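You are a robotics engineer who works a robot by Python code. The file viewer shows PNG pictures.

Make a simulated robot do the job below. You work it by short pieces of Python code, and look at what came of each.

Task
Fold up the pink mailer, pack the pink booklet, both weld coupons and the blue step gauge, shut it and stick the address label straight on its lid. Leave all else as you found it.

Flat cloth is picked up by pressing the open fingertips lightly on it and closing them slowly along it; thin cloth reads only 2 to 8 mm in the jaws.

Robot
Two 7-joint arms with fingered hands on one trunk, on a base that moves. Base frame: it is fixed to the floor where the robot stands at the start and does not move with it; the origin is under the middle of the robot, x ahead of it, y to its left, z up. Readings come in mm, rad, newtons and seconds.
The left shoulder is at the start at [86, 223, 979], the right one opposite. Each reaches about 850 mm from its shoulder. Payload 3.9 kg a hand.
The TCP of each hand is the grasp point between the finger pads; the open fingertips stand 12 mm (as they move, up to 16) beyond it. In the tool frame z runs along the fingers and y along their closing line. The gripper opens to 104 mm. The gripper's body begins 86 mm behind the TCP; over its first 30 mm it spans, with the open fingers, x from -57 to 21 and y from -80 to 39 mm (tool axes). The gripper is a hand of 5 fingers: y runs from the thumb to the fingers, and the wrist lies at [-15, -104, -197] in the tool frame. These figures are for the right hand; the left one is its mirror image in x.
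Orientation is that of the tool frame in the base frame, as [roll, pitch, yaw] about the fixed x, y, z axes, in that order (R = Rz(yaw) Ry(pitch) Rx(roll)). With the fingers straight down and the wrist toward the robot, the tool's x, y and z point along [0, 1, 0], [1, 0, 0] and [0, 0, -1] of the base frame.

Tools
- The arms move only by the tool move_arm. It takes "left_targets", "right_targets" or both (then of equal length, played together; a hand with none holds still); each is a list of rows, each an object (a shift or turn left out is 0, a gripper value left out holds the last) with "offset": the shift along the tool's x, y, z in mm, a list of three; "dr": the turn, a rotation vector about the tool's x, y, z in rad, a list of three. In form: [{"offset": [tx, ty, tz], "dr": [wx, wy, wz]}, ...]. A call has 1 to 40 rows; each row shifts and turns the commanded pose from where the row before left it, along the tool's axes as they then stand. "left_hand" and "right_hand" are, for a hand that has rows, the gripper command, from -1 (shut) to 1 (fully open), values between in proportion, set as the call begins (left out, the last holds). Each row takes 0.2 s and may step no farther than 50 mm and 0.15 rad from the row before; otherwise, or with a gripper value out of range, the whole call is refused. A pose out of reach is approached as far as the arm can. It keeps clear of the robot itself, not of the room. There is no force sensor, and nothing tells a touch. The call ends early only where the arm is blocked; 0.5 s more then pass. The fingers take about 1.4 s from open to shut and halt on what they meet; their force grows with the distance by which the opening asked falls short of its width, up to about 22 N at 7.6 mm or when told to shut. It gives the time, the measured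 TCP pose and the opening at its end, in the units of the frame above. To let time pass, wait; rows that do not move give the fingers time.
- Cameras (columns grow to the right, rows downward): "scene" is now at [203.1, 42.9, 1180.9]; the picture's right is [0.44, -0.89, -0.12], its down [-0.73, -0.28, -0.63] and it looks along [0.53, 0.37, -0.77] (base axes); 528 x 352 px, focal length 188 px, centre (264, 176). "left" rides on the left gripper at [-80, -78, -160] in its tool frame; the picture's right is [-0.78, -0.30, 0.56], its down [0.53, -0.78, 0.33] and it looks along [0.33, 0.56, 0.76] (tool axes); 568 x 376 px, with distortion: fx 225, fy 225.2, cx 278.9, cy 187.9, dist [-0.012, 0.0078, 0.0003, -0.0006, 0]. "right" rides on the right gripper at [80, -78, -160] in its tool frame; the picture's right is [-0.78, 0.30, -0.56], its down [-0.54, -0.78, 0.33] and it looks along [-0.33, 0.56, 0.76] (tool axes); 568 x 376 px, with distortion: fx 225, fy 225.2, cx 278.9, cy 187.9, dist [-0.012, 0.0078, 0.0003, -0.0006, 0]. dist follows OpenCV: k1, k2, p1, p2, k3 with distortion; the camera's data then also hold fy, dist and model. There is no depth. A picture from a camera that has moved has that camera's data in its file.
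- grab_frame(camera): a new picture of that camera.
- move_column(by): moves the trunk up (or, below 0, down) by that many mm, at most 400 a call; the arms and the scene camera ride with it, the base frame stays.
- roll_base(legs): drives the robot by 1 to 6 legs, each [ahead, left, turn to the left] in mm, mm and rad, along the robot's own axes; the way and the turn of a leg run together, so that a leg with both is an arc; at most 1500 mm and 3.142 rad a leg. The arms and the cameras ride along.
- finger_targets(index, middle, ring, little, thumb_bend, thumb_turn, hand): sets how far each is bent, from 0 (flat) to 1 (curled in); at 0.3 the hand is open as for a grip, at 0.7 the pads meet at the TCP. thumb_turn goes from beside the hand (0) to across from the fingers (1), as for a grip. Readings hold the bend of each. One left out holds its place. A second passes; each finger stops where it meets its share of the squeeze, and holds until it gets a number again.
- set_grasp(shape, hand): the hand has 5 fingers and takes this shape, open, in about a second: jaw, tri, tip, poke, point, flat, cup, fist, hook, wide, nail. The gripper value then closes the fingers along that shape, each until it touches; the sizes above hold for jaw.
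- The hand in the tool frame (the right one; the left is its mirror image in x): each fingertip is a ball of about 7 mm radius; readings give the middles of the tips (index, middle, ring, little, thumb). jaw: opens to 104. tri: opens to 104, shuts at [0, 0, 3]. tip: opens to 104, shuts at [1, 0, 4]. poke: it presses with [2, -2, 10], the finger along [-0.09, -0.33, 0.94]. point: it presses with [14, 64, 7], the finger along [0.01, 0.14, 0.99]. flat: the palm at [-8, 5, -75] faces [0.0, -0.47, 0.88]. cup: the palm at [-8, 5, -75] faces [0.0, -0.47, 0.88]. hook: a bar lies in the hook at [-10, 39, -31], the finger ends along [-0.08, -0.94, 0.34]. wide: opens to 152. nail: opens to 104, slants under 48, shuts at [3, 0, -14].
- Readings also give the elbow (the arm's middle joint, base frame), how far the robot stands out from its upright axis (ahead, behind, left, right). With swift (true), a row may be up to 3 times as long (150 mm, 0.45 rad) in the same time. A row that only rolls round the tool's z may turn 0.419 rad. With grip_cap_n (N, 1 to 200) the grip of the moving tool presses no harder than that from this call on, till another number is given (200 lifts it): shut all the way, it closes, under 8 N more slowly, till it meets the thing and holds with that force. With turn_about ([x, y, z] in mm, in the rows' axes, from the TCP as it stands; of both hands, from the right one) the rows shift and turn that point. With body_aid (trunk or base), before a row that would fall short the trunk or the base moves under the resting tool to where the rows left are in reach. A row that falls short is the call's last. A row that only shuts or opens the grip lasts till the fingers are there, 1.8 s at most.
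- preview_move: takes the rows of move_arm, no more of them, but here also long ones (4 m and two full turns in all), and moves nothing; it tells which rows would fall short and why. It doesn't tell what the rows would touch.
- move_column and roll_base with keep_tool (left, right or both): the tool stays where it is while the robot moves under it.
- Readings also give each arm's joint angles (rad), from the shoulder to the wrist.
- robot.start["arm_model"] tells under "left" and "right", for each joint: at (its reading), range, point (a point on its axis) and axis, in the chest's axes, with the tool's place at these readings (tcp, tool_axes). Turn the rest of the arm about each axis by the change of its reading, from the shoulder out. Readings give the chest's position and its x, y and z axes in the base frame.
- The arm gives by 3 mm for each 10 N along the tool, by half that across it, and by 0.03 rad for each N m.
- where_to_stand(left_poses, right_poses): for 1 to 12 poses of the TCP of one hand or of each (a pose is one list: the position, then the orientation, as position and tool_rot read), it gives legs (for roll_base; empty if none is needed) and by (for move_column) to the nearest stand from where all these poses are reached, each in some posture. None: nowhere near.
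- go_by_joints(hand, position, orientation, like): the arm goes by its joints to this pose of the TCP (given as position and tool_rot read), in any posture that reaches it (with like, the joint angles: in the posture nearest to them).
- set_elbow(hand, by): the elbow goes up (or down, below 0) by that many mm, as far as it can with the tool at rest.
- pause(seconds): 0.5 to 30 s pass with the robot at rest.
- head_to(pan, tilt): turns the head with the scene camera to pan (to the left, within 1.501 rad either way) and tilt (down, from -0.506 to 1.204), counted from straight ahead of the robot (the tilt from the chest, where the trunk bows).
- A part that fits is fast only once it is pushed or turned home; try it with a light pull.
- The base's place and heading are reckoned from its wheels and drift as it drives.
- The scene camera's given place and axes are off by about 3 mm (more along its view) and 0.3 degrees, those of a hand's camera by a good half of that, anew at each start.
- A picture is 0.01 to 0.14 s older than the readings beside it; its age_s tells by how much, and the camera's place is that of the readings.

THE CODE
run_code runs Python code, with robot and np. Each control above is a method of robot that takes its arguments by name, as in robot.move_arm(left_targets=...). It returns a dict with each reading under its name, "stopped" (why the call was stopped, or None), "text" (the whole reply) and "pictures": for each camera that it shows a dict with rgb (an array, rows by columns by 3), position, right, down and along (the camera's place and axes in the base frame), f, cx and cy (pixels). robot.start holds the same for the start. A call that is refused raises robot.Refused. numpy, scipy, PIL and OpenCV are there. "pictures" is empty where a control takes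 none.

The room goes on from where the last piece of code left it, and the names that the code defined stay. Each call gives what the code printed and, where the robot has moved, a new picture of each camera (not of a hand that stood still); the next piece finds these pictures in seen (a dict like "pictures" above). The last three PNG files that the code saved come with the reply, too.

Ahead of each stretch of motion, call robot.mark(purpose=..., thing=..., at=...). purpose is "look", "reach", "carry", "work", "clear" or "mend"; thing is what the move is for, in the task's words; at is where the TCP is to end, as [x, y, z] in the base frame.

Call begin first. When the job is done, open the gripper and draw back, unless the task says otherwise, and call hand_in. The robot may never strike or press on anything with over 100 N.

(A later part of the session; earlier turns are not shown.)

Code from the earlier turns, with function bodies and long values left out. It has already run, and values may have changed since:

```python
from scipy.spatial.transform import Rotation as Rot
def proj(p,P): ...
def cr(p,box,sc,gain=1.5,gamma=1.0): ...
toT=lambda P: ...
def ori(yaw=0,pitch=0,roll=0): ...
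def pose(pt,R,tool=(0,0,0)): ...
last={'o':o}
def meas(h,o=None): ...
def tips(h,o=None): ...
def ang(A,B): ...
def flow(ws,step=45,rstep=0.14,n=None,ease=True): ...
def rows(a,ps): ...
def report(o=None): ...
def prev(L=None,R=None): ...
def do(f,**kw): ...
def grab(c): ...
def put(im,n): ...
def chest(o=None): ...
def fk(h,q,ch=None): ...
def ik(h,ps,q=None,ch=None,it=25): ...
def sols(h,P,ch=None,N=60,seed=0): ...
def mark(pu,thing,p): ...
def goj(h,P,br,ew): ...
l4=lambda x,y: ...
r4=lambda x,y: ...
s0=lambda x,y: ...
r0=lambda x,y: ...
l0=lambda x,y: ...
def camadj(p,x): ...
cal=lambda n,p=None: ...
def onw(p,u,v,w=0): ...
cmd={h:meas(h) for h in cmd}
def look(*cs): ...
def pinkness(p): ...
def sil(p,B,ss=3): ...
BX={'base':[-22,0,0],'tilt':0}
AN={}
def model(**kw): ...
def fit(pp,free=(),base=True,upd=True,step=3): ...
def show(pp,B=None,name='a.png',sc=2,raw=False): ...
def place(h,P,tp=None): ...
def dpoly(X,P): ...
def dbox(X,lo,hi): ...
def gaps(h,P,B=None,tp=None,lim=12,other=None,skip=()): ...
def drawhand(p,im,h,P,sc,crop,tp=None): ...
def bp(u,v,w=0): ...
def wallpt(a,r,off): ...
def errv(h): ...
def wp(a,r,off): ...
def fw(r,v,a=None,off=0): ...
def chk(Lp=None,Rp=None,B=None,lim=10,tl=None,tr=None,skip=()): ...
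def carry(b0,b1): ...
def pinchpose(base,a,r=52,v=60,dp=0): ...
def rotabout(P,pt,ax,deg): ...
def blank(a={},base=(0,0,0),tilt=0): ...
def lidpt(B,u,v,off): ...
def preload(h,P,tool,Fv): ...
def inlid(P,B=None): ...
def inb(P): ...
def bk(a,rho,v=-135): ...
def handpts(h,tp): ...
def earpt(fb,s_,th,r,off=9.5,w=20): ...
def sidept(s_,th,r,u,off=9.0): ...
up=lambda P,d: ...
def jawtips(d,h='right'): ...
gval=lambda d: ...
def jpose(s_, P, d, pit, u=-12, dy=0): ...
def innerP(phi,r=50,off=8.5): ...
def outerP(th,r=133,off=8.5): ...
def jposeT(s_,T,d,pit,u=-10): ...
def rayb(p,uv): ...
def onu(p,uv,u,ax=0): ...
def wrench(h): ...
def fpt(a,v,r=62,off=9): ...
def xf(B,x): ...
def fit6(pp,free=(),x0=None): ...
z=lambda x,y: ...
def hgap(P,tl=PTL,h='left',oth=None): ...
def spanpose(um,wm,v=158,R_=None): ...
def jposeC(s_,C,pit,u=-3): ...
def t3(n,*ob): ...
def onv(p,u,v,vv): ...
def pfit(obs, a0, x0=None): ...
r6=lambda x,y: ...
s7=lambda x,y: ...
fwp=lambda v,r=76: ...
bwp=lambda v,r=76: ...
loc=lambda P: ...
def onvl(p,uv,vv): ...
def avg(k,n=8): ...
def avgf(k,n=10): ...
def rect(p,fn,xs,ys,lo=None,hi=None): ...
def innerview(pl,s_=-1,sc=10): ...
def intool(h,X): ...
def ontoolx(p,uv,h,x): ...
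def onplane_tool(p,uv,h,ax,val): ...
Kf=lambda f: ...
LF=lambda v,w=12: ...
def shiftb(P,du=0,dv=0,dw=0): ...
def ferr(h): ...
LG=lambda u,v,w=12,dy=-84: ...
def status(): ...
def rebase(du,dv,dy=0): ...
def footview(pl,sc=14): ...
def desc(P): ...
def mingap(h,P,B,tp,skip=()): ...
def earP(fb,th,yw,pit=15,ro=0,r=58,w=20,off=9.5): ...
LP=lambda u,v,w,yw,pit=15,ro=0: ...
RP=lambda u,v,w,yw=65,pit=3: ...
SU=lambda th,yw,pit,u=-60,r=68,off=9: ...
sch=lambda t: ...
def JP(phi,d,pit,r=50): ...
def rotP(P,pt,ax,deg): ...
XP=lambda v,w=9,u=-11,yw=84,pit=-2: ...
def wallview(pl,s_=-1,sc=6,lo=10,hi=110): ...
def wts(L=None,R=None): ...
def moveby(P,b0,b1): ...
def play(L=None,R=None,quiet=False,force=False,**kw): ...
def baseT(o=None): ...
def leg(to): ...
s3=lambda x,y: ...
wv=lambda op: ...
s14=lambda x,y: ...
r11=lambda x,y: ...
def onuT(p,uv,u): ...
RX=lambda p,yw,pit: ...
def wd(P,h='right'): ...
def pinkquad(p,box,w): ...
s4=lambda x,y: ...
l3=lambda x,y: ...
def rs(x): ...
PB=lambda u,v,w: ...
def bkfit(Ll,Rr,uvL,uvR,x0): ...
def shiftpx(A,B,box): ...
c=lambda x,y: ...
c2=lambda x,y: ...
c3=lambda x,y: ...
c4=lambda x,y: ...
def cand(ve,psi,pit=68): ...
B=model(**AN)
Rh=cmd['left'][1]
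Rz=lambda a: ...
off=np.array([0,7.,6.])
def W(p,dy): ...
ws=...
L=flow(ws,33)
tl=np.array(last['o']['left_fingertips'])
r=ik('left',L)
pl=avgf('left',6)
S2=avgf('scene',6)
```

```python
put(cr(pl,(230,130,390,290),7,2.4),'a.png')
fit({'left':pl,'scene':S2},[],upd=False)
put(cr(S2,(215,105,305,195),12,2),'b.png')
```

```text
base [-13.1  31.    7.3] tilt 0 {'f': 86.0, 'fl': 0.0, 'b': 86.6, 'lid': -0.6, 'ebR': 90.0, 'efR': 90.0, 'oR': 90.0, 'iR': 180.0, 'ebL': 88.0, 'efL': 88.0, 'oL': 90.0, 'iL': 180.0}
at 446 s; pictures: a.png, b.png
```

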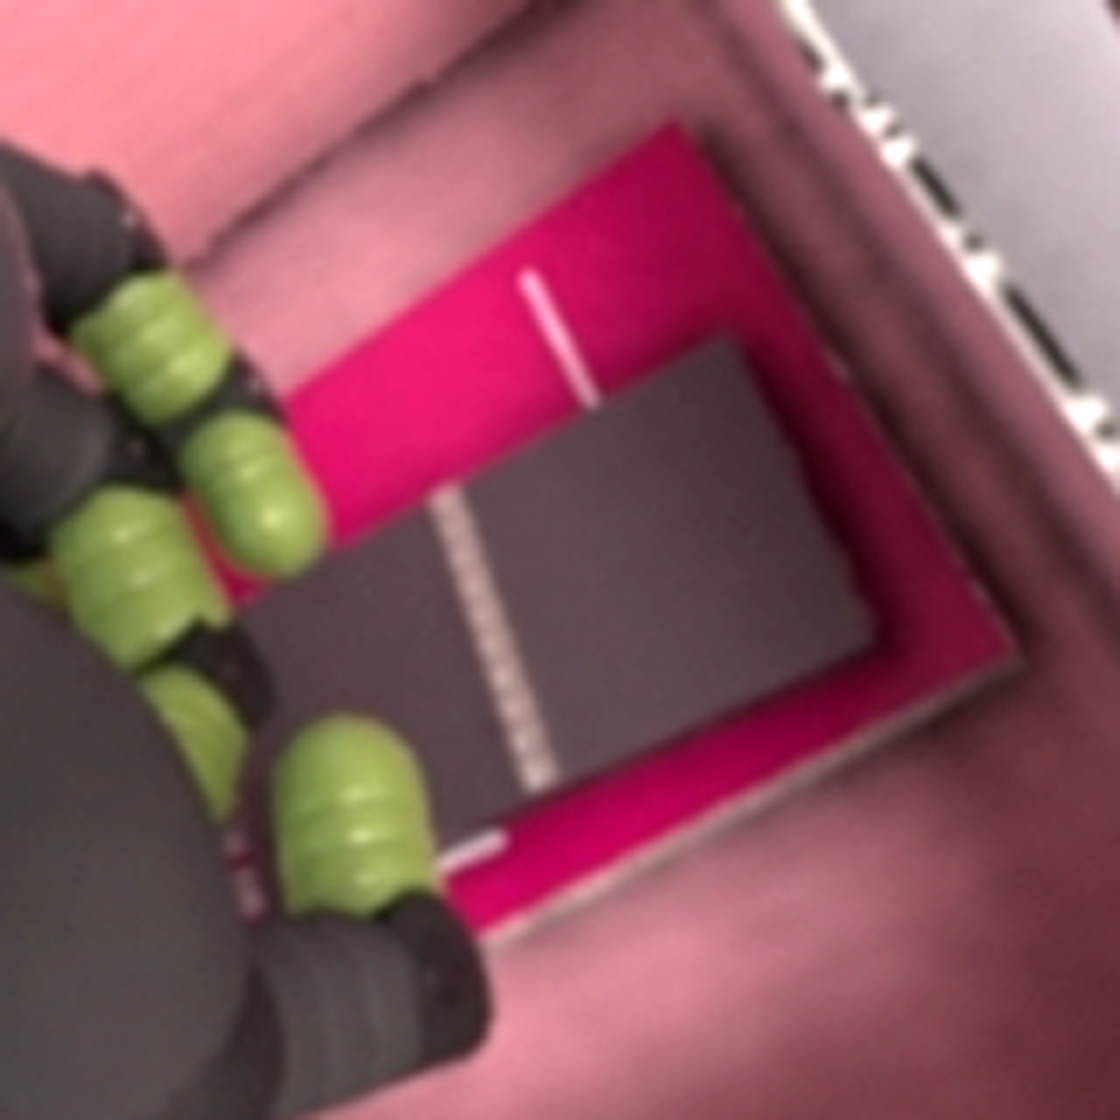

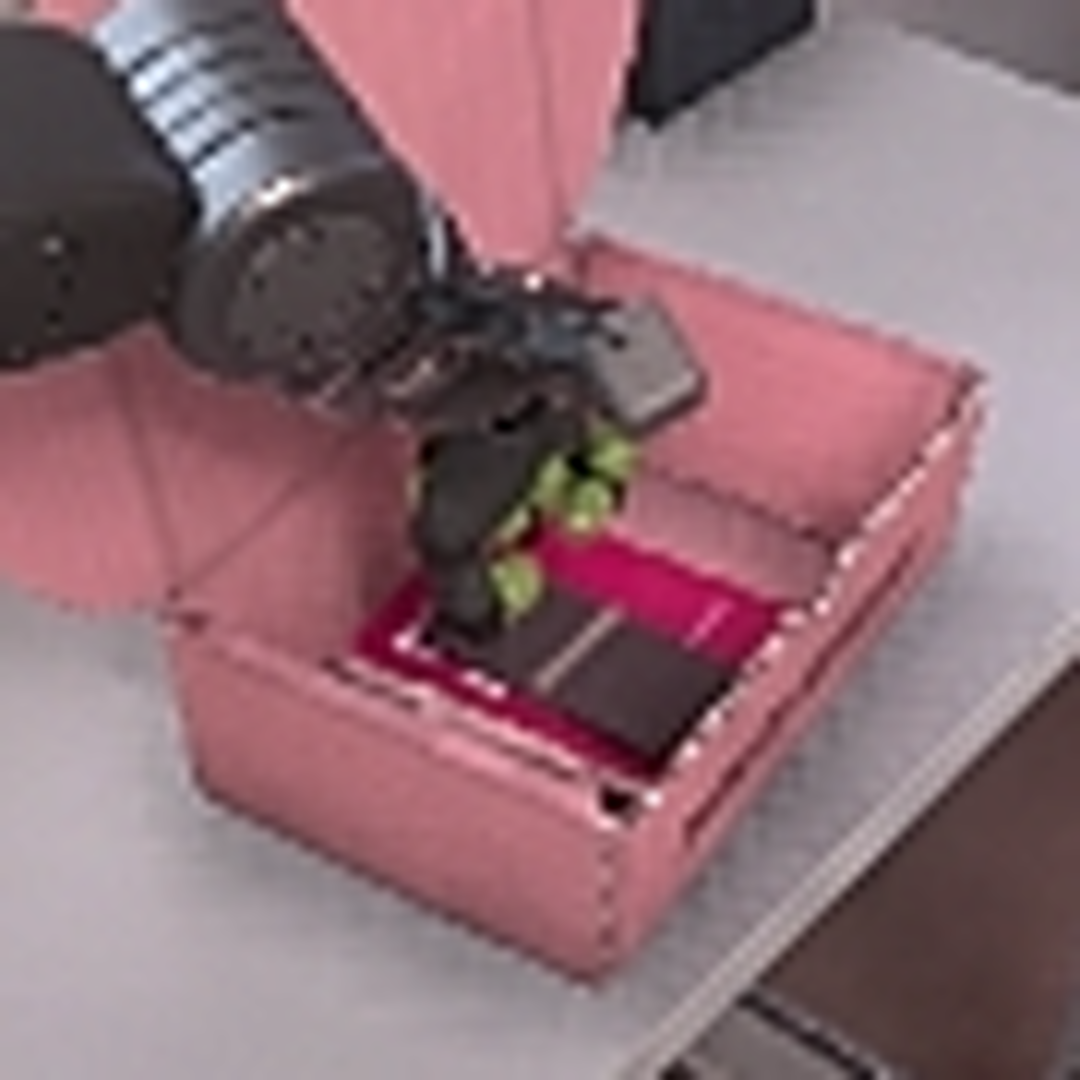

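```python
c5=lambda x,y:(230+x/7-0.5,130+y/7-0.5)
for nm,(x,y,w) in dict(cFR=(728,337,16),cFL=(872,635,16),b1=(445,493,17),b2=(542,785,17),kFR=(680,122,10),kFL=(1010,645,10),kL=(480,935,10),kR=(285,400,10)).items():
    print(nm,inb(onw(pl,*c5(x,y),w)).round(1))
S2=avgf('scene',10)
put(cr(S2,(150,198,200,248),18,2),'a.png')
print(last['o']['text'])
```

```text
cFR [-50.7 -15.6  16. ]
cFL [-54.1  32.9  16. ]
b1 [ -1.3 -12.3  17. ]
b2 [-4.2 35.9 17. ]
kFR [-54.8 -57.7  10. ]
kFL [-68.6  38.7  10. ]
kL [14.4 50.9 10. ]
kR [ 27.3 -46.7  10. ]
time_s: 446.1
left_position: [441.4, 183.3, 938.3]
left_tool_rot: [-3.125, 0.004, 0.503]
left_width: 20.5
left_shape: fingers
left_bend: [0.73, 0.88, 0.82, 0.82, 0.5, 1.0]
left_fingertips: [[-3.3, 18.1, -17.3], [10.6, -13.9, -34.0], [24.8, -13.3, -24.2], [34.9, -12.2, -32.7], [-2.6, -16.2, -16.3]]
left_joint angles: [1.6, 0.267, -1.92, 1.18, 1.424, -0.679, 0.508]
left_elbow: [332.1, 559.6, 1229.6]
right_position: [89.4, 250.5, 831.5]
right_tool_rot: [2.72, -0.002, 2.063]
right_width: 47.2
right_shape: fingers
right_bend: [0.0, 1.0, 1.0, 1.0, 1.0, 0.82]
right_fingertips: [[12.5, 96.2, -24.6], [-10.2, -6.9, -57.1], [-25.5, -10.0, -61.8], [-35.9, -9.8, -67.1], [21.7, 36.6, -35.3]]
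right_joint angles: [0.709, 1.143, -1.684, 2.225, -0.569, -0.286, 1.372]
right_elbow: [-252.8, -30.4, 1107.7]
left joints allow a turn about the tool's z of: [0.873, -1.571]
trunk travel left (down, up): [-344.0, 47.0]
robot x, y, heading: [-96.1, 474.4, -0.513]
stands out: [667.0, 340.0, 368.0, 581.0]
chest position: [-121.9, 482.4, 1228.1]
chest axes: [[0.8717, -0.4899, -0.011], [0.49, 0.8717, 0.001], [0.0091, -0.0063, 0.9999]]
head pan, tilt: [0.002, 0.852]
at 446 s; pictures: a.png
```

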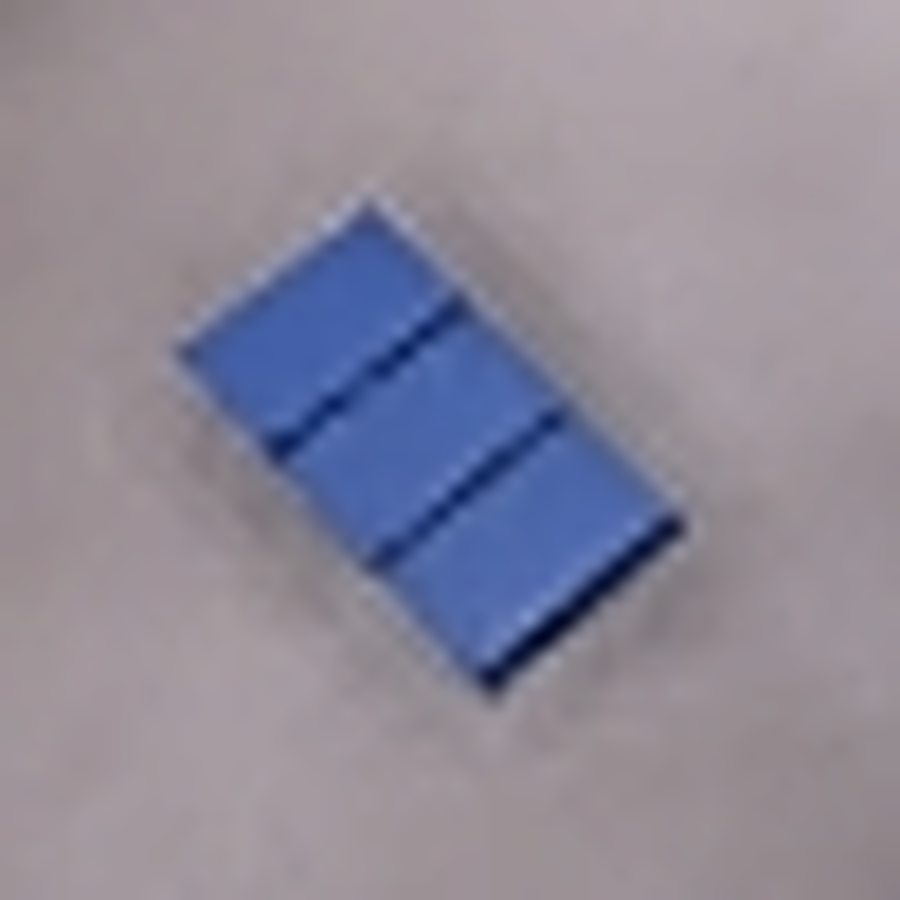

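```python
print(toT([0,0,0]))
put(cr(S2,(280,0,528,280),4,2.2),'a.png')
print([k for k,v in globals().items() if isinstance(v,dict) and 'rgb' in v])
P0s=robot.start['pictures']['scene']
print(baseT(robot.start))
```

```text
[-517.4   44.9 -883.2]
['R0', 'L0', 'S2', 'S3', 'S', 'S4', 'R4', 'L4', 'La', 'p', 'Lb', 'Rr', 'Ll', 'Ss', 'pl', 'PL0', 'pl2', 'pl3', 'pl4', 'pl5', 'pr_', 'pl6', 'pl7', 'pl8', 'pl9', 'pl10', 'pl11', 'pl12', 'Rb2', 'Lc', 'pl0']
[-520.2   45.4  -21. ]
at 446 s; pictures: a.png
```

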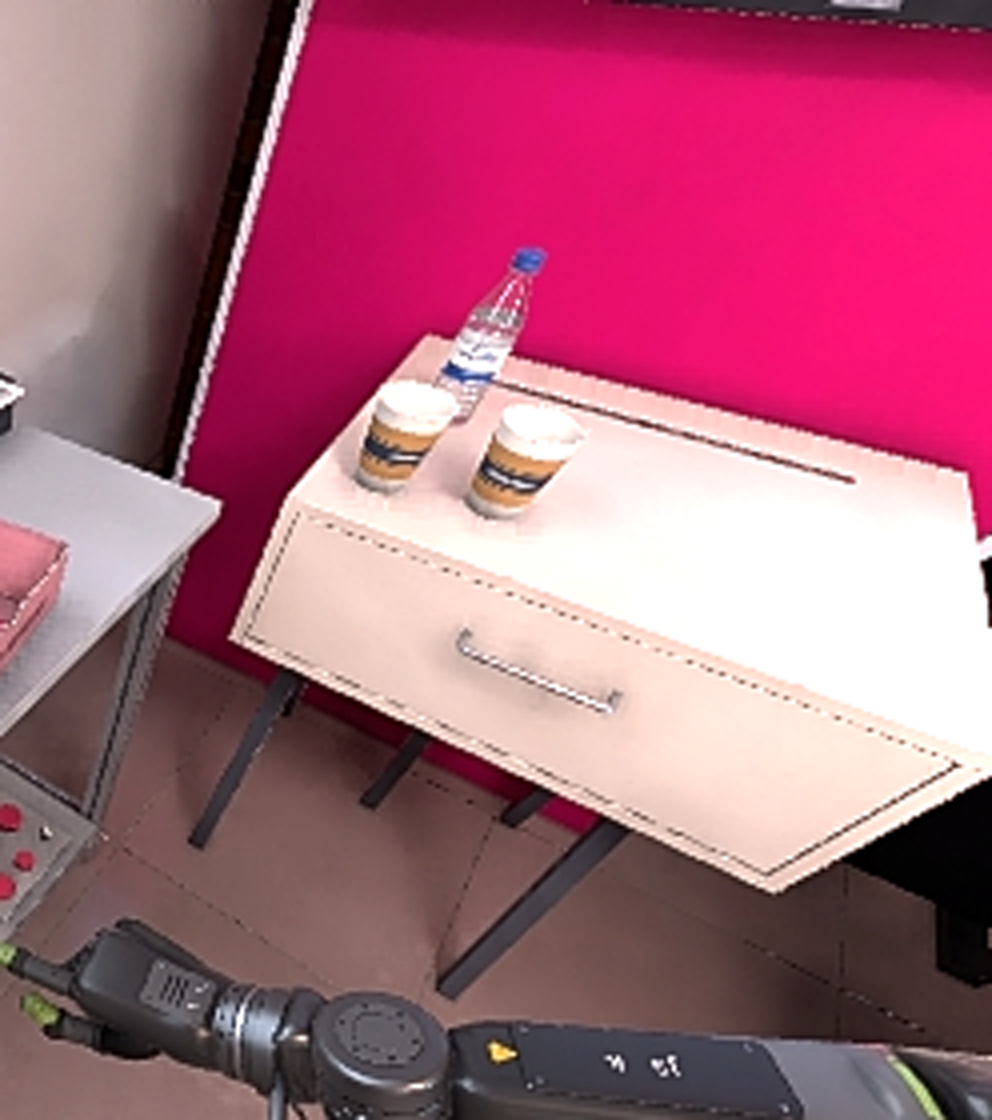

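```python
c6=lambda x,y:(280+x/4-0.5,y/4-0.5)
for nm,(x,y) in dict(legFL=(197,845),legFR=(447,995),legBL=(370,805),legBR=(512,825),boardL=(168,635),boardR=(590,835),tableleg=(95,835),chair=(965,985)).items():
    print(nm,onw(S2,*c6(x,y),-883).round(0))
for nm,(x,y) in dict(dFL=(290,495),dFR=(990,770),dBL=(432,335),dBR=(967,470),cup1=(380,480),cup2=(492,505),bot=(455,410),tc=(220,503)).items():
    print(nm,[onw(S2,*c6(x,y),w).round(0) for w in (-50,0)])
for k in ['S3','S4','R0','R4','Rr','Rb2']:
    p=globals()[k]; print(k,toT(p['position']).round(0))
```

```text
legFL [-294. -532. -883.]
legFR [-806. -537. -883.]
legBL [-547. -873. -883.]
legBR [ -807. -1019.  -883.]
boardL [   70. -1079.  -883.]
boardR [ -944. -1099.  -883.]
tableleg [-110. -413. -883.]
chair [-1558. -1180.  -883.]
dFL [array([-196., -540.,  -50.]), array([-212., -456.,    0.])]
dFR [array([-910., -521.,  -50.]), array([-867., -439.,    0.])]
dBL [array([ -193., -1190.,   -50.]), array([ -210., -1052.,     0.])]
dBR [array([ -918., -1209.,   -50.]), array([ -875., -1069.,     0.])]
cup1 [array([-280., -655.,  -50.]), array([-289., -562.,   -0.])]
cup2 [array([-418., -690.,  -50.]), array([-416., -594.,    0.])]
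bot [array([-304., -930.,  -50.]), array([-312., -814.,    0.])]
tc [array([-130., -461.,  -50.]), array([-152., -384.,    0.])]
S3 [-396.    7.  555.]
S4 [-479.    4.  557.]
R0 [-263.   99.  451.]
R4 [-46. -87. 376.]
Rr [-386.  188.   62.]
Rb2 [-386.  188.   62.]
at 446 s; pictures: none, as the robot has not moved
```

```python
def relT(a,l,w,b=None):
    b=baseT() if b is None else b
    c_,s_=np.cos(np.radians(b[2])),np.sin(np.radians(b[2]))
    return np.array([b[0]+a*c_-l*s_,b[1]+a*s_+l*c_,w])
hd=baseT()[2]
PLp=pose(relT(335,250,165),ori(hd-38))
PRp=pose(relT(215,-430,150),ori(hd+42))
L=flow([cmd['left'],W(bp(-8,40,105),10),W(bp(-22,130,145),10),W(bp(-30,270,160),9),PLp],46)
R=flow([cmd['right'],pose(relT(270,-260,70),ori(hd+50,12)),PRp],46,n=len(L))
print(len(L),[wd(p,'left') for p in L],[wd(p,'right') for p in R])
for h,ps in (('left',L),('right',R)):
    r=ik(h,ps); print(np.array([x[0] for x in r])[::3].round(2), r[-1][2][3].round(0))
prev(L,R);
```

```text
20 [536, 519, 487, 446, 408, 368, 333, 311, 290, 272, 256, 243, 232, 225, 221, 221, 224, 230, 239, 246] [306, 295, 284, 276, 268, 262, 258, 255, 253, 253, 256, 260, 265, 272, 279, 288, 297, 307, 318, 324]
[[ 1.6  0.3 -1.8  1.2  1.4 -0.8  0.5]
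 [ 1.6  0.6 -1.6  1.7  1.2 -1.   0.7]
 [ 1.6  1.  -1.5  2.2  1.2 -1.1  0.7]
 [ 1.6  1.1 -1.5  2.4  1.1 -1.3  1. ]
 [ 1.6  1.1 -1.5  2.5  1.  -1.5  1.4]
 [ 1.7  1.1 -1.6  2.5  1.  -1.8  1.8]
 [ 1.8  1.  -1.8  2.5  1.2 -1.9  2.2]] [ 59. 671. 401.]
[[ 0.8  1.2 -1.7  2.3 -0.5 -0.3  1.3]
 [ 0.9  1.4 -1.8  2.4 -0.  -0.3  1. ]
 [ 1.1  1.6 -1.8  2.4  0.8 -0.2  0.3]
 [ 1.   1.8 -1.5  2.5  1.5 -0.3 -0.3]
 [ 1.   1.9 -1.4  2.4  1.9 -0.5 -0.7]
 [ 1.2  2.  -1.4  2.3  2.1 -0.8 -0.9]
 [ 1.4  2.1 -1.4  2.2  2.1 -1.  -1. ]] [-927.  301.  375.]
left hand would fall short: row 14, 15 (row 14: joint 4 at its end (1 is at the shoulder); short by 11.0 mm and 0.105 rad; another posture of the arm reaches the last pose; with body_aid the robot looks for a place from which the rows are in reach)
left fingertips at the last pose, as now bent (base frame): [[338.0, 526.0, 1061.0], [303.0, 528.0, 1078.0], [299.0, 542.0, 1068.0], [297.0, 551.0, 1077.0], [304.0, 515.0, 1061.0]]
right fingertips at the last pose, as now bent (base frame): [[-35.0, 35.0, 1058.0], [-125.0, -22.0, 1090.0], [-122.0, -37.0, 1095.0], [-118.0, -48.0, 1100.0], [-96.0, 23.0, 1068.0]]
at 446 s; pictures: scene
```

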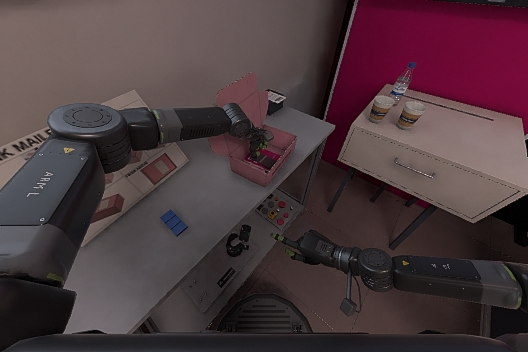

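```python
for x,y in ((527,240),(527,330),(400,330),(330,330)):
    print((x,y),onw(S2,x,y,-883).round(0),onw(S2,x,y,300).round(0))
pr=avgf('right',3)
for x,y in ((0,0),(0,375),(283,375),(567,375),(567,0)):
    print('R',(x,y),onw(pr,x,y,-883).round(0))
PLp=pose(relT(400,130,150),ori(hd-34))
PRp=pose(relT(240,-410,150),ori(hd+42))
L=flow([cmd['left'],W(bp(-8,40,105),10),W(bp(-20,130,140),10),PLp],32)
R=flow([cmd['right'],pose(relT(280,-260,70),ori(hd+50,12)),PRp],46,n=len(L))
print(len(L),[wd(p,'left') for p in L],[wd(p,'right') for p in R])
r=ik('right',R); print(r[-1][0].round(2),r[-1][2][3].round(0))
prev(L,R);
```

```text
(527, 240) [-1597. -1270.  -883.] [-604.  160.  300.]
(527, 330) [-1562.  -543.  -883.] [-598.  286.  300.]
(400, 330) [-988.  -69. -883.] [-497.  369.  300.]
(330, 330) [-670.  194. -883.] [-442.  415.  300.]
R (0, 0) [ 946. 1892. -883.]
R (0, 375) [-341.  425. -883.]
R (283, 375) [ -60. -414. -883.]
R (567, 375) [ 2789. -8565.  -883.]
R (567, 0) [-2106.  1088.  -883.]
18 [538, 528, 514, 487, 457, 434, 413, 393, 375, 360, 347, 337, 331, 328, 328, 332, 339, 344] [306, 295, 286, 278, 271, 266, 263, 260, 260, 261, 265, 271, 277, 285, 294, 303, 313, 319]
[ 1.3  2.  -1.4  2.2  2.1 -1.  -0.9] [-920.  272.  380.]
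every row is in reach
left fingertips at the last pose, as now bent (base frame): [[335.0, 389.0, 1047.0], [300.0, 391.0, 1064.0], [296.0, 406.0, 1054.0], [294.0, 414.0, 1063.0], [302.0, 379.0, 1047.0]]
right fingertips at the last pose, as now bent (base frame): [[-3.0, 40.0, 1058.0], [-93.0, -17.0, 1090.0], [-90.0, -32.0, 1095.0], [-86.0, -43.0, 1100.0], [-64.0, 28.0, 1068.0]]
at 446 s; pictures: scene
```

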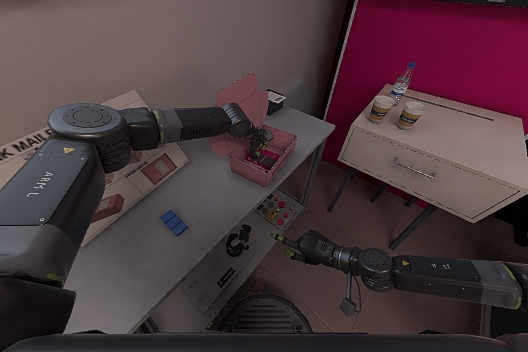

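```python
for P_ in ([-950,270,380],[-950,270,-883],[-1100,270,-883],[-1000,0,-883],[-900,600,-883]):
    print(P_,np.round(proj(pr,np.array([P_],float)),0),np.round(proj(pl,np.array([P_],float)),0))
put(cr(pr,(0,0,568,376),2,2),'a.png'); put(cr(pl,(0,0,568,376),2,2),'b.png')
```

```text
[-950, 270, 380] [[nan nan]] [[nan nan]]
[-950, 270, -883] [[-15965727.  14211930.]] [[1091.  404.]]
[-1100, 270, -883] [[nan nan]] [[1496.  486.]]
[-1000, 0, -883] [[-1.4e+12  1.6e+12]] [[1011.  291.]]
[-900, 600, -883] [[-608928.  388103.]] [[1296.  623.]]
at 446 s; pictures: a.png, b.png
```

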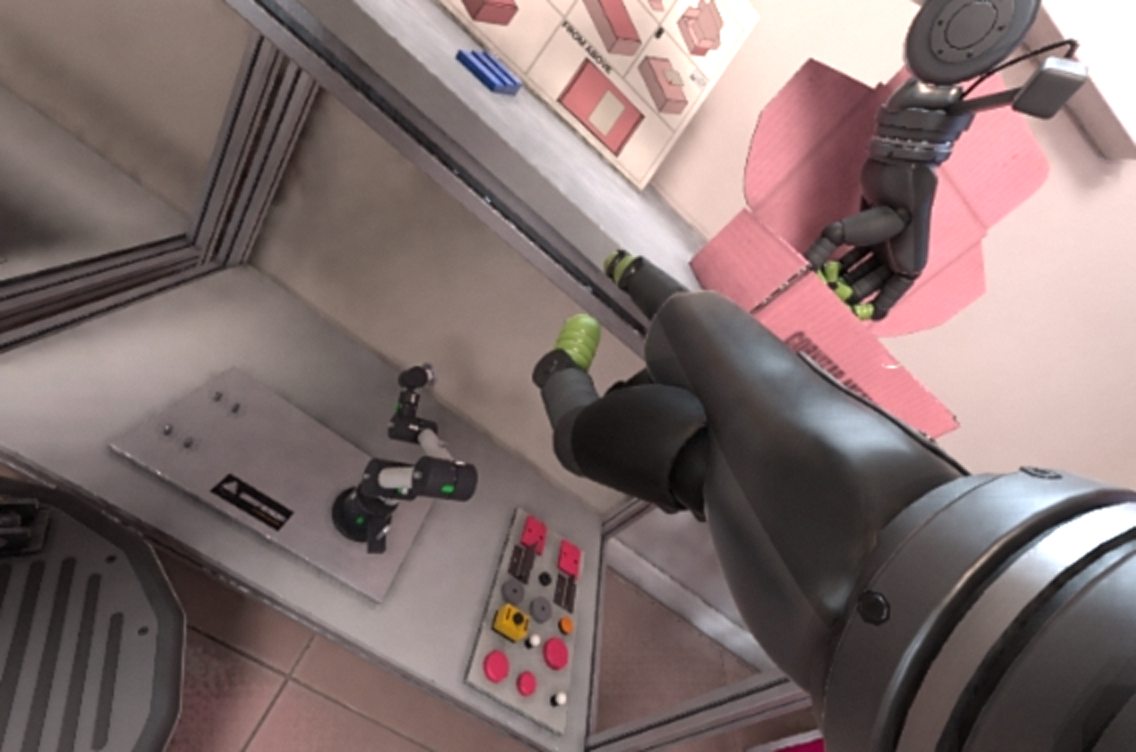

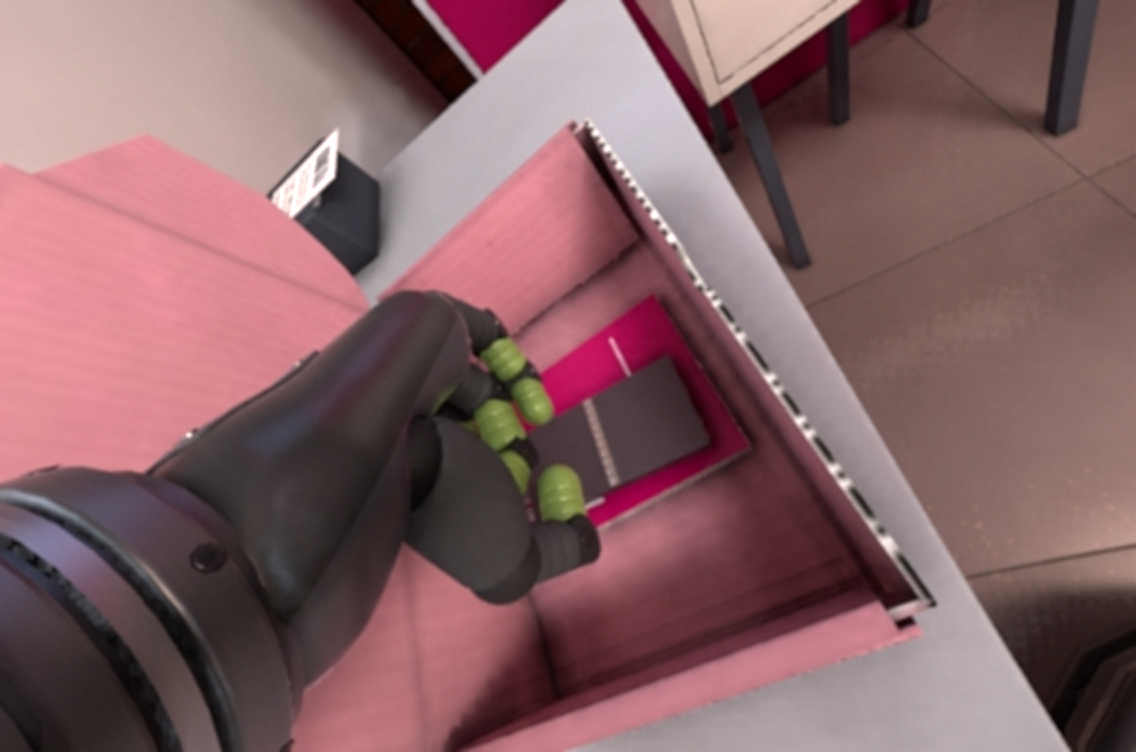

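```python
mark('clear','left weld coupon',PLp)
play(L,R)
print(leg((-420,-20,35)))
# sweep check of hands and elbows along the arc
lg=leg((-420,-20,35)); b=baseT()
rel=lambda p:(lambda d,c_,s_:(d[0]*c_+d[1]*s_,-d[0]*s_+d[1]*c_,p[2]))(p[:2]-b[:2],np.cos(np.radians(b[2])),np.sin(np.radians(b[2])))
pts={k:rel(v) for k,v in dict(L=meas('left')[0],R=meas('right')[0],eL=toT(last['o']['left_elbow']),eR=toT(last['o']['right_elbow'])).items()}
x=np.array([b[0],b[1],np.radians(b[2])])
for i in range(101):
    if i%20==0: print(i,x[:2].round(0),np.degrees(x[2]).round(0),{k:relT(*v,b=(x[0],x[1],np.degrees(x[2]))).round(0).tolist() for k,v in pts.items()})
    th=x[2]+lg[2]/200
    x=x+np.array([lg[0]*np.cos(th)-lg[1]*np.sin(th),lg[0]*np.sin(th)+lg[1]*np.cos(th),lg[2]])/100
```

```text
left tcp [-83.6 291.2 147.4] err [-1.5 -5.9 -2.6] rot err 0.007 w 20.5 elbow [ 20.5 515.6 439.8] q [1.902, 0.461, -1.923, 2.098, 1.306, -1.74, 2.443]
right tcp [-600.6   72.   150.2] err [-0.6 -3.9  0.2] rot err 0.007 w 47.2 elbow [-916.2  270.2  307. ] q [1.866, 2.037, -1.751, 2.182, 1.951, -1.227, -0.773]
t 451.0 stopped None ["left joints allow a turn about the tool's z of: [5.061, -0.698]", "right joints allow a turn about the tool's z of: [0.873, -2.967]"]
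[20.4436512551791, -595.798279892357, 1.4900353152664256]
0 [-437.  522.] -50.0 {'L': [-84.0, 291.0, 147.0], 'R': [-601.0, 72.0, 150.0], 'eL': [21.0, 516.0, 440.0], 'eR': [-916.0, 270.0, 307.0]}
20 [-513.  431.] -33.0 {'L': [-108.0, 314.0, 147.0], 'R': [-537.0, -47.0, 150.0], 'eL': [-74.0, 559.0, 440.0], 'eR': [-897.0, 50.0, 307.0]}
40 [-560.  322.] -16.0 {'L': [-137.0, 329.0, 147.0], 'R': [-442.0, -143.0, 150.0], 'eL': [-177.0, 573.0, 440.0], 'eR': [-814.0, -156.0, 307.0]}
60 [-571.  203.] 1.0 {'L': [-170.0, 334.0, 147.0], 'R': [-323.0, -206.0, 150.0], 'eL': [-279.0, 556.0, 440.0], 'eR': [-675.0, -328.0, 307.0]}
80 [-548.   87.] 18.0 {'L': [-202.0, 330.0, 147.0], 'R': [-190.0, -231.0, 150.0], 'eL': [-372.0, 510.0, 440.0], 'eR': [-491.0, -451.0, 307.0]}
100 [-491.  -18.] 35.0 {'L': [-233.0, 316.0, 147.0], 'R': [-56.0, -217.0, 150.0], 'eL': [-448.0, 438.0, 440.0], 'eR': [-279.0, -515.0, 307.0]}
at 451 s; pictures: scene, right, left
```

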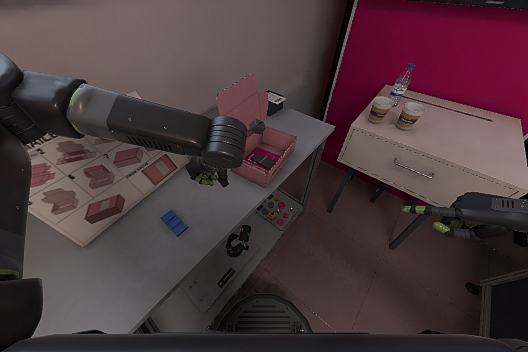

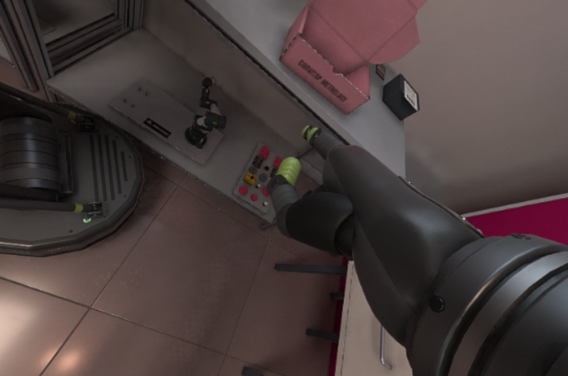

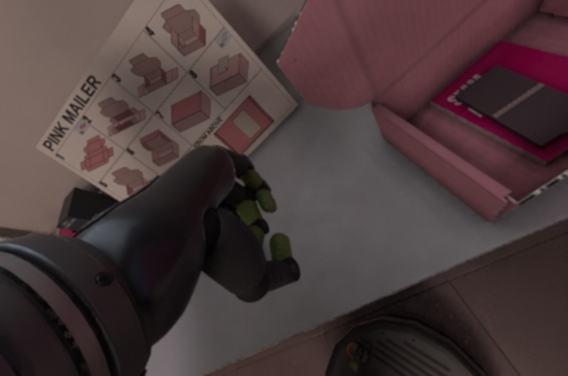

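```python
import types
def allnames(co):
    s=set(co.co_names)
    for k in co.co_consts:
        if isinstance(k,types.CodeType): s|=allnames(k)
    return s
mine={'Rz','W','off','c','G','L','R','B','A','B_','C_','r','p','g','o','x','th','b','S','S2','Ss','pl','pr','cp','ws','P0','GP','fp','tp','tl','Q','E','i','j','k','t','n','f','c2','c3','c4','c5','c6','rel','pts','lg','hd','ps','h','row','xr','xl','nm','y','w','Rn','Rh','G0','G1','G2','G3','p1','p2','p3','ve','psi','cand','Rm','pl0','pl2','Pend','P_','P0s'}
for nme,fn in list(globals().items()):
    if isinstance(fn,types.FunctionType):
        u=allnames(fn.__code__)&mine
        if u and nme not in ('W','cand','rel','c','c2','c3','c4','c5','c6'): print(nme,u)
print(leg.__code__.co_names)
```

```text
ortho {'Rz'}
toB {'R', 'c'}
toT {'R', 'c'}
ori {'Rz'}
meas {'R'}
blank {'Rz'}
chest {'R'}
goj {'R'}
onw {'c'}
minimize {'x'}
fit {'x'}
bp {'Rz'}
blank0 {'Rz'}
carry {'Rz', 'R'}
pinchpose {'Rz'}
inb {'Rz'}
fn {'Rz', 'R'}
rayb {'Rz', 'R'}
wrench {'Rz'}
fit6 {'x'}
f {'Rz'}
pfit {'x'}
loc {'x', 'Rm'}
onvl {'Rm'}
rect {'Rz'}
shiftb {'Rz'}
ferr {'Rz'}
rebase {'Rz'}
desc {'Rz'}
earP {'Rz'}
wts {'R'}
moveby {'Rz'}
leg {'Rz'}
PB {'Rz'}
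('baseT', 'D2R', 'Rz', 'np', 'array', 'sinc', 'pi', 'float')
at 451 s; pictures: none, as the robot has not moved
```

```python
Rz=lambda a:Rot.from_euler('z',a).as_matrix()
Rzd=lambda a:Rot.from_euler('z',a,degrees=True).as_matrix()
print(ori(-90).round(2).tolist(),ori(0,20).round(2).tolist(),bp(100,0,0).round(1),BX)
B=model(**AN)
for nm,(x_,y_,w_) in dict(cFR=(728,337,16),cFL=(872,635,16),b1=(445,493,17),b2=(542,785,17),kFR=(680,122,10),kFL=(1010,645,10),kL=(480,935,10),kR=(285,400,10)).items():
    print(nm,inb(onw(pl,*c5(x_,y_),w_)).round(1))
def yawof(P): return np.degrees(np.arctan2(P[1][1,1],P[1][0,1]))
print(yawof(cmd['left']),yawof(cmd['right']))
def sweep(to):
    lg=leg(to); b=baseT(); print(np.round(lg,3))
    c_,s_=np.cos(np.radians(b[2])),np.sin(np.radians(b[2]))
    rel=lambda p:((p[0]-b[0])*c_+(p[1]-b[1])*s_,-(p[0]-b[0])*s_+(p[1]-b[1])*c_,p[2])
    pts={k:rel(v) for k,v in dict(L=meas('left')[0],R=meas('right')[0],Ri=tips('right')[0],eL=toT(last['o']['left_elbow']),eR=toT(last['o']['right_elbow'])).items()}
    x=np.array([b[0],b[1],np.radians(b[2])])
    for i in range(101):
        if i%20==0: print(i,x[:2].round(0),np.degrees(x[2]).round(0),{k:relT(*v,b=(x[0],x[1],np.degrees(x[2]))).round(0).tolist() for k,v in pts.items()})
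        th=x[2]+lg[2]/200
        x=x+np.array([lg[0]*np.cos(th)-lg[1]*np.sin(th),lg[0]*np.sin(th)+lg[1]*np.cos(th),lg[2]])/100
sweep((-422,-35,35))
S2=avgf('scene',6); pl=avgf('left',4); pr=avgf('right',4)
fit({'scene':S2,'right':pr},[],upd=False)
put(cr(pr,(270,0,440,130),7,2),'a.png')
```

```text
[[1.0, 0.0, 0.0], [0.0, -1.0, 0.0], [0.0, 0.0, -1.0]] [[0.0, 0.94, 0.34], [1.0, 0.0, 0.0], [0.0, 0.34, -0.94]] [62.2 43.5  0. ] {'base': [-36.8, 29.2, 8.2], 'tilt': 0}
cFR [-52.4  -8.3  16. ]
cFL [-49.   40.1  16. ]
b1 [ -3. -12.  17.]
b2 [ 0.9 36.1 17. ]
kFR [-62.4 -49.5  10. ]
kFL [-62.5  48.   10. ]
kL [21.4 48.4 10. ]
kR [ 20.5 -50.1  10. ]
-1.4725820227464863 -0.14613179123077819
[  98.6 -604.6    1.5]
0 [-437.  522.] -50.0 {'L': [-84.0, 291.0, 147.0], 'R': [-601.0, 72.0, 150.0], 'Ri': [-505.0, 85.0, 175.0], 'eL': [21.0, 516.0, 440.0], 'eR': [-916.0, 270.0, 307.0]}
20 [-503.  419.] -33.0 {'L': [-97.0, 302.0, 147.0], 'R': [-527.0, -59.0, 150.0], 'Ri': [-439.0, -19.0, 175.0], 'eL': [-63.0, 547.0, 440.0], 'eR': [-887.0, 38.0, 307.0]}
40 [-536.  302.] -16.0 {'L': [-113.0, 309.0, 147.0], 'R': [-418.0, -163.0, 150.0], 'Ri': [-346.0, -98.0, 175.0], 'eL': [-153.0, 553.0, 440.0], 'eR': [-790.0, -176.0, 307.0]}
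60 [-532.  180.] 1.0 {'L': [-131.0, 311.0, 147.0], 'R': [-284.0, -230.0, 150.0], 'Ri': [-233.0, -147.0, 175.0], 'eL': [-240.0, 533.0, 440.0], 'eR': [-636.0, -351.0, 307.0]}
80 [-493.   64.] 18.0 {'L': [-148.0, 307.0, 147.0], 'R': [-135.0, -254.0, 150.0], 'Ri': [-111.0, -160.0, 175.0], 'eL': [-318.0, 487.0, 440.0], 'eR': [-436.0, -474.0, 307.0]}
100 [-422.  -35.] 35.0 {'L': [-163.0, 299.0, 147.0], 'R': [14.0, -234.0, 150.0], 'Ri': [9.0, -137.0, 175.0], 'eL': [-378.0, 421.0, 440.0], 'eR': [-209.0, -533.0, 307.0]}
base [-36.8  27.3   8.4] tilt 0 {'f': 86.0, 'fl': 0.0, 'b': 86.6, 'lid': -0.6, 'ebR': 90.0, 'efR': 90.0, 'oR': 90.0, 'iR': 180.0, 'ebL': 88.0, 'efL': 88.0, 'oL': 90.0, 'iL': 180.0}
at 451 s; pictures: a.png
```

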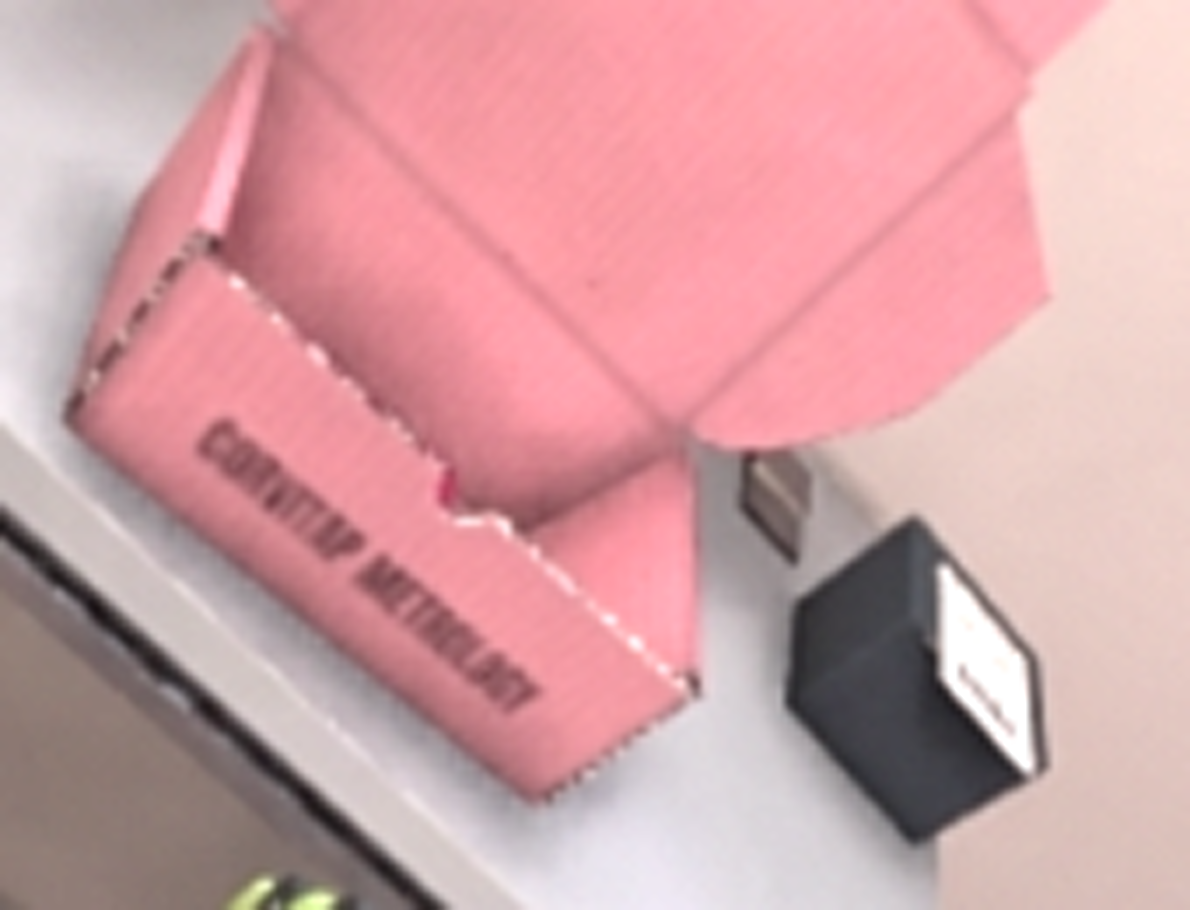

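```python
mark('reach','right weld coupon',pose((326,-228,-3),ori(90)))
do('set_grasp',shape='nail',hand='right')
b0=last['o']['robot x, y, heading'];do('roll_base',legs=[leg((-422,-35,35))]);carry(b0,last['o']['robot x, y, heading'])
print(baseT()); report(); print(last['o']['right_fingertips'],last['o']['right_bend'])
S2=avgf('scene',8); put(cr(S2,(0,0,528,352),3,1.8),'a.png')
```

```text
[-420.1  -24.5   34.3]
left tcp [-158.3  310.2  148.2] err [ 4.7  1.8 -1.8] rot err 0.009 w 20.5 elbow [-368.   436.8  437.3] q [1.902, 0.461, -1.925, 2.098, 1.306, -1.74, 2.443]
right tcp [  11.8 -225.5  149.8] err [ 2.5  2.4 -0.2] rot err 0.004 w 92.3 elbow [-215.6 -519.   308.7] q [1.866, 2.039, -1.751, 2.182, 1.953, -1.227, -0.775]
t 456.4 stopped None ['cut short: leg 1']
[[-0.8, 59.6, 2.0], [-8.7, -2.8, -47.1], [-24.1, -6.9, -56.0], [-36.5, -8.9, -61.5], [-0.7, -60.5, 2.0]] [0.31, 0.93, 0.95, 0.96, 0.34, 0.97]
at 457 s; pictures: scene, right, left, a.png
```

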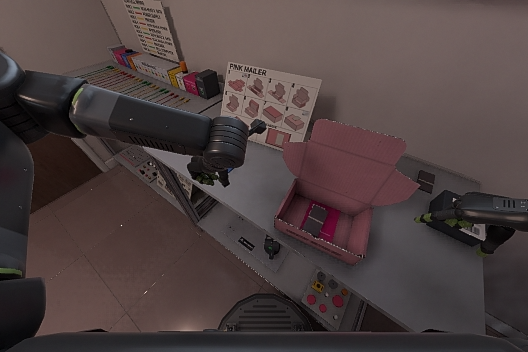

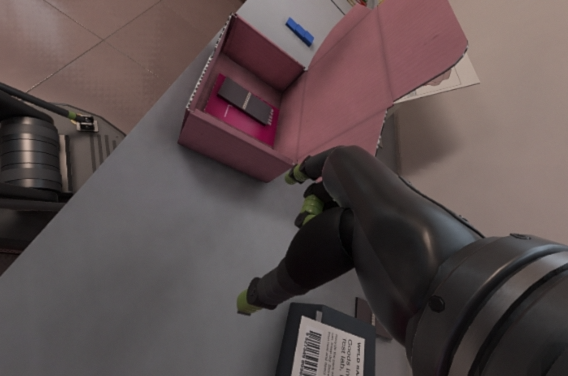

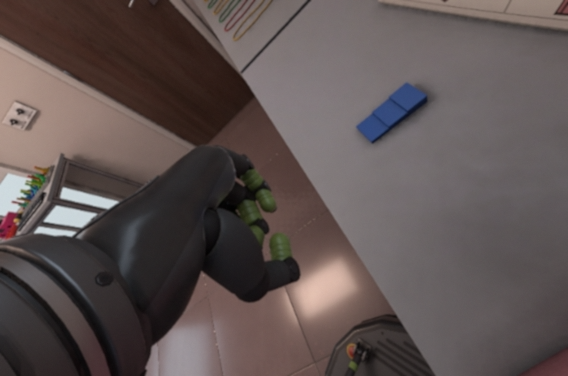

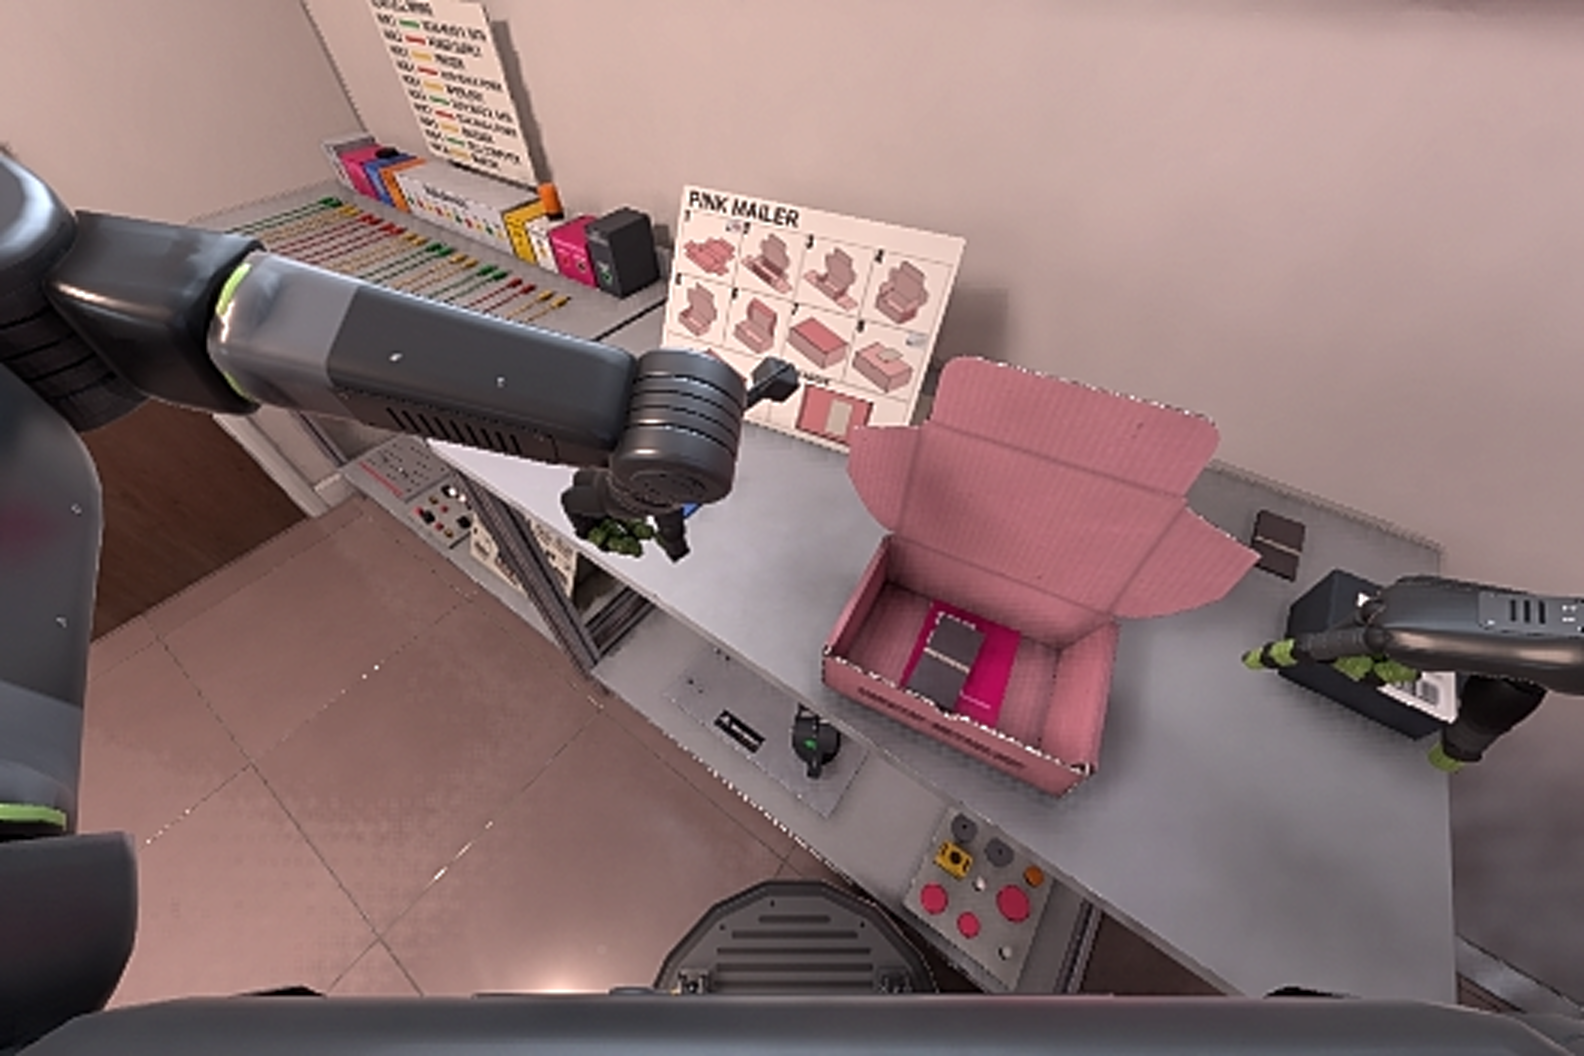

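```python
print(last['o']['text'])
pr=avgf('right',6); pl=avgf('left',4)
fit({'scene':S2},[],upd=False); fit({'right':pr},[],upd=False)
put(cr(S2,(405,160,445,200),22,2.2),'a.png')
put(cr(pr,(260,280,420,376),7,2.2),'b.png')
```

```text
time_s: 456.4
left_position: [240.4, 376.3, 1031.4]
left_tool_rot: [-3.136, 0.003, -2.901]
left_width: 20.5
left_shape: fingers
left_bend: [0.73, 0.88, 0.82, 0.82, 0.5, 1.0]
left_fingertips: [[-3.3, 18.1, -17.3], [10.6, -13.9, -34.0], [24.8, -13.3, -24.2], [34.9, -12.2, -32.7], [-2.6, -16.2, -16.3]]
left_joint angles: [1.902, 0.461, -1.925, 2.098, 1.306, -1.74, 2.443]
left_elbow: [-0.8, 419.4, 1320.5]
right_position: [590.9, -63.0, 1033.0]
right_tool_rot: [3.139, -0.003, -2.869]
right_width: 92.3
right_shape: nail
right_bend: [0.31, 0.93, 0.95, 0.96, 0.34, 0.97]
right_fingertips: [[-0.8, 59.6, 2.0], [-8.7, -2.8, -47.1], [-24.1, -6.9, -56.0], [-36.5, -8.9, -61.5], [-0.7, -60.5, 2.0]]
right_joint angles: [1.866, 2.039, -1.751, 2.182, 1.953, -1.227, -0.775]
right_elbow: [483.7, -418.4, 1191.9]
trunk travel left (down, up): [-346.0, 46.0]
robot x, y, heading: [115.7, -29.9, 0.965]
stands out: [452.0, 338.0, 419.0, 588.0]
chest position: [102.7, -53.5, 1232.5]
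chest axes: [[0.5703, 0.8214, -0.0085], [-0.8214, 0.5703, 0.002], [0.0065, 0.0059, 1.0]]
head pan, tilt: [0.002, 0.852]
cut short: leg 1
base [-34.3  26.    6.7] tilt 0 {'f': 86.0, 'fl': 0.0, 'b': 86.6, 'lid': -0.6, 'ebR': 90.0, 'efR': 90.0, 'oR': 90.0, 'iR': 180.0, 'ebL': 88.0, 'efL': 88.0, 'oL': 90.0, 'iL': 180.0}
base [-33.2  29.    6. ] tilt 0 {'f': 86.0, 'fl': 0.0, 'b': 86.6, 'lid': -0.6, 'ebR': 90.0, 'efR': 90.0, 'oR': 90.0, 'iR': 180.0, 'ebL': 88.0, 'efL': 88.0, 'oL': 90.0, 'iL': 180.0}
at 459 s; pictures: a.png, b.png
```

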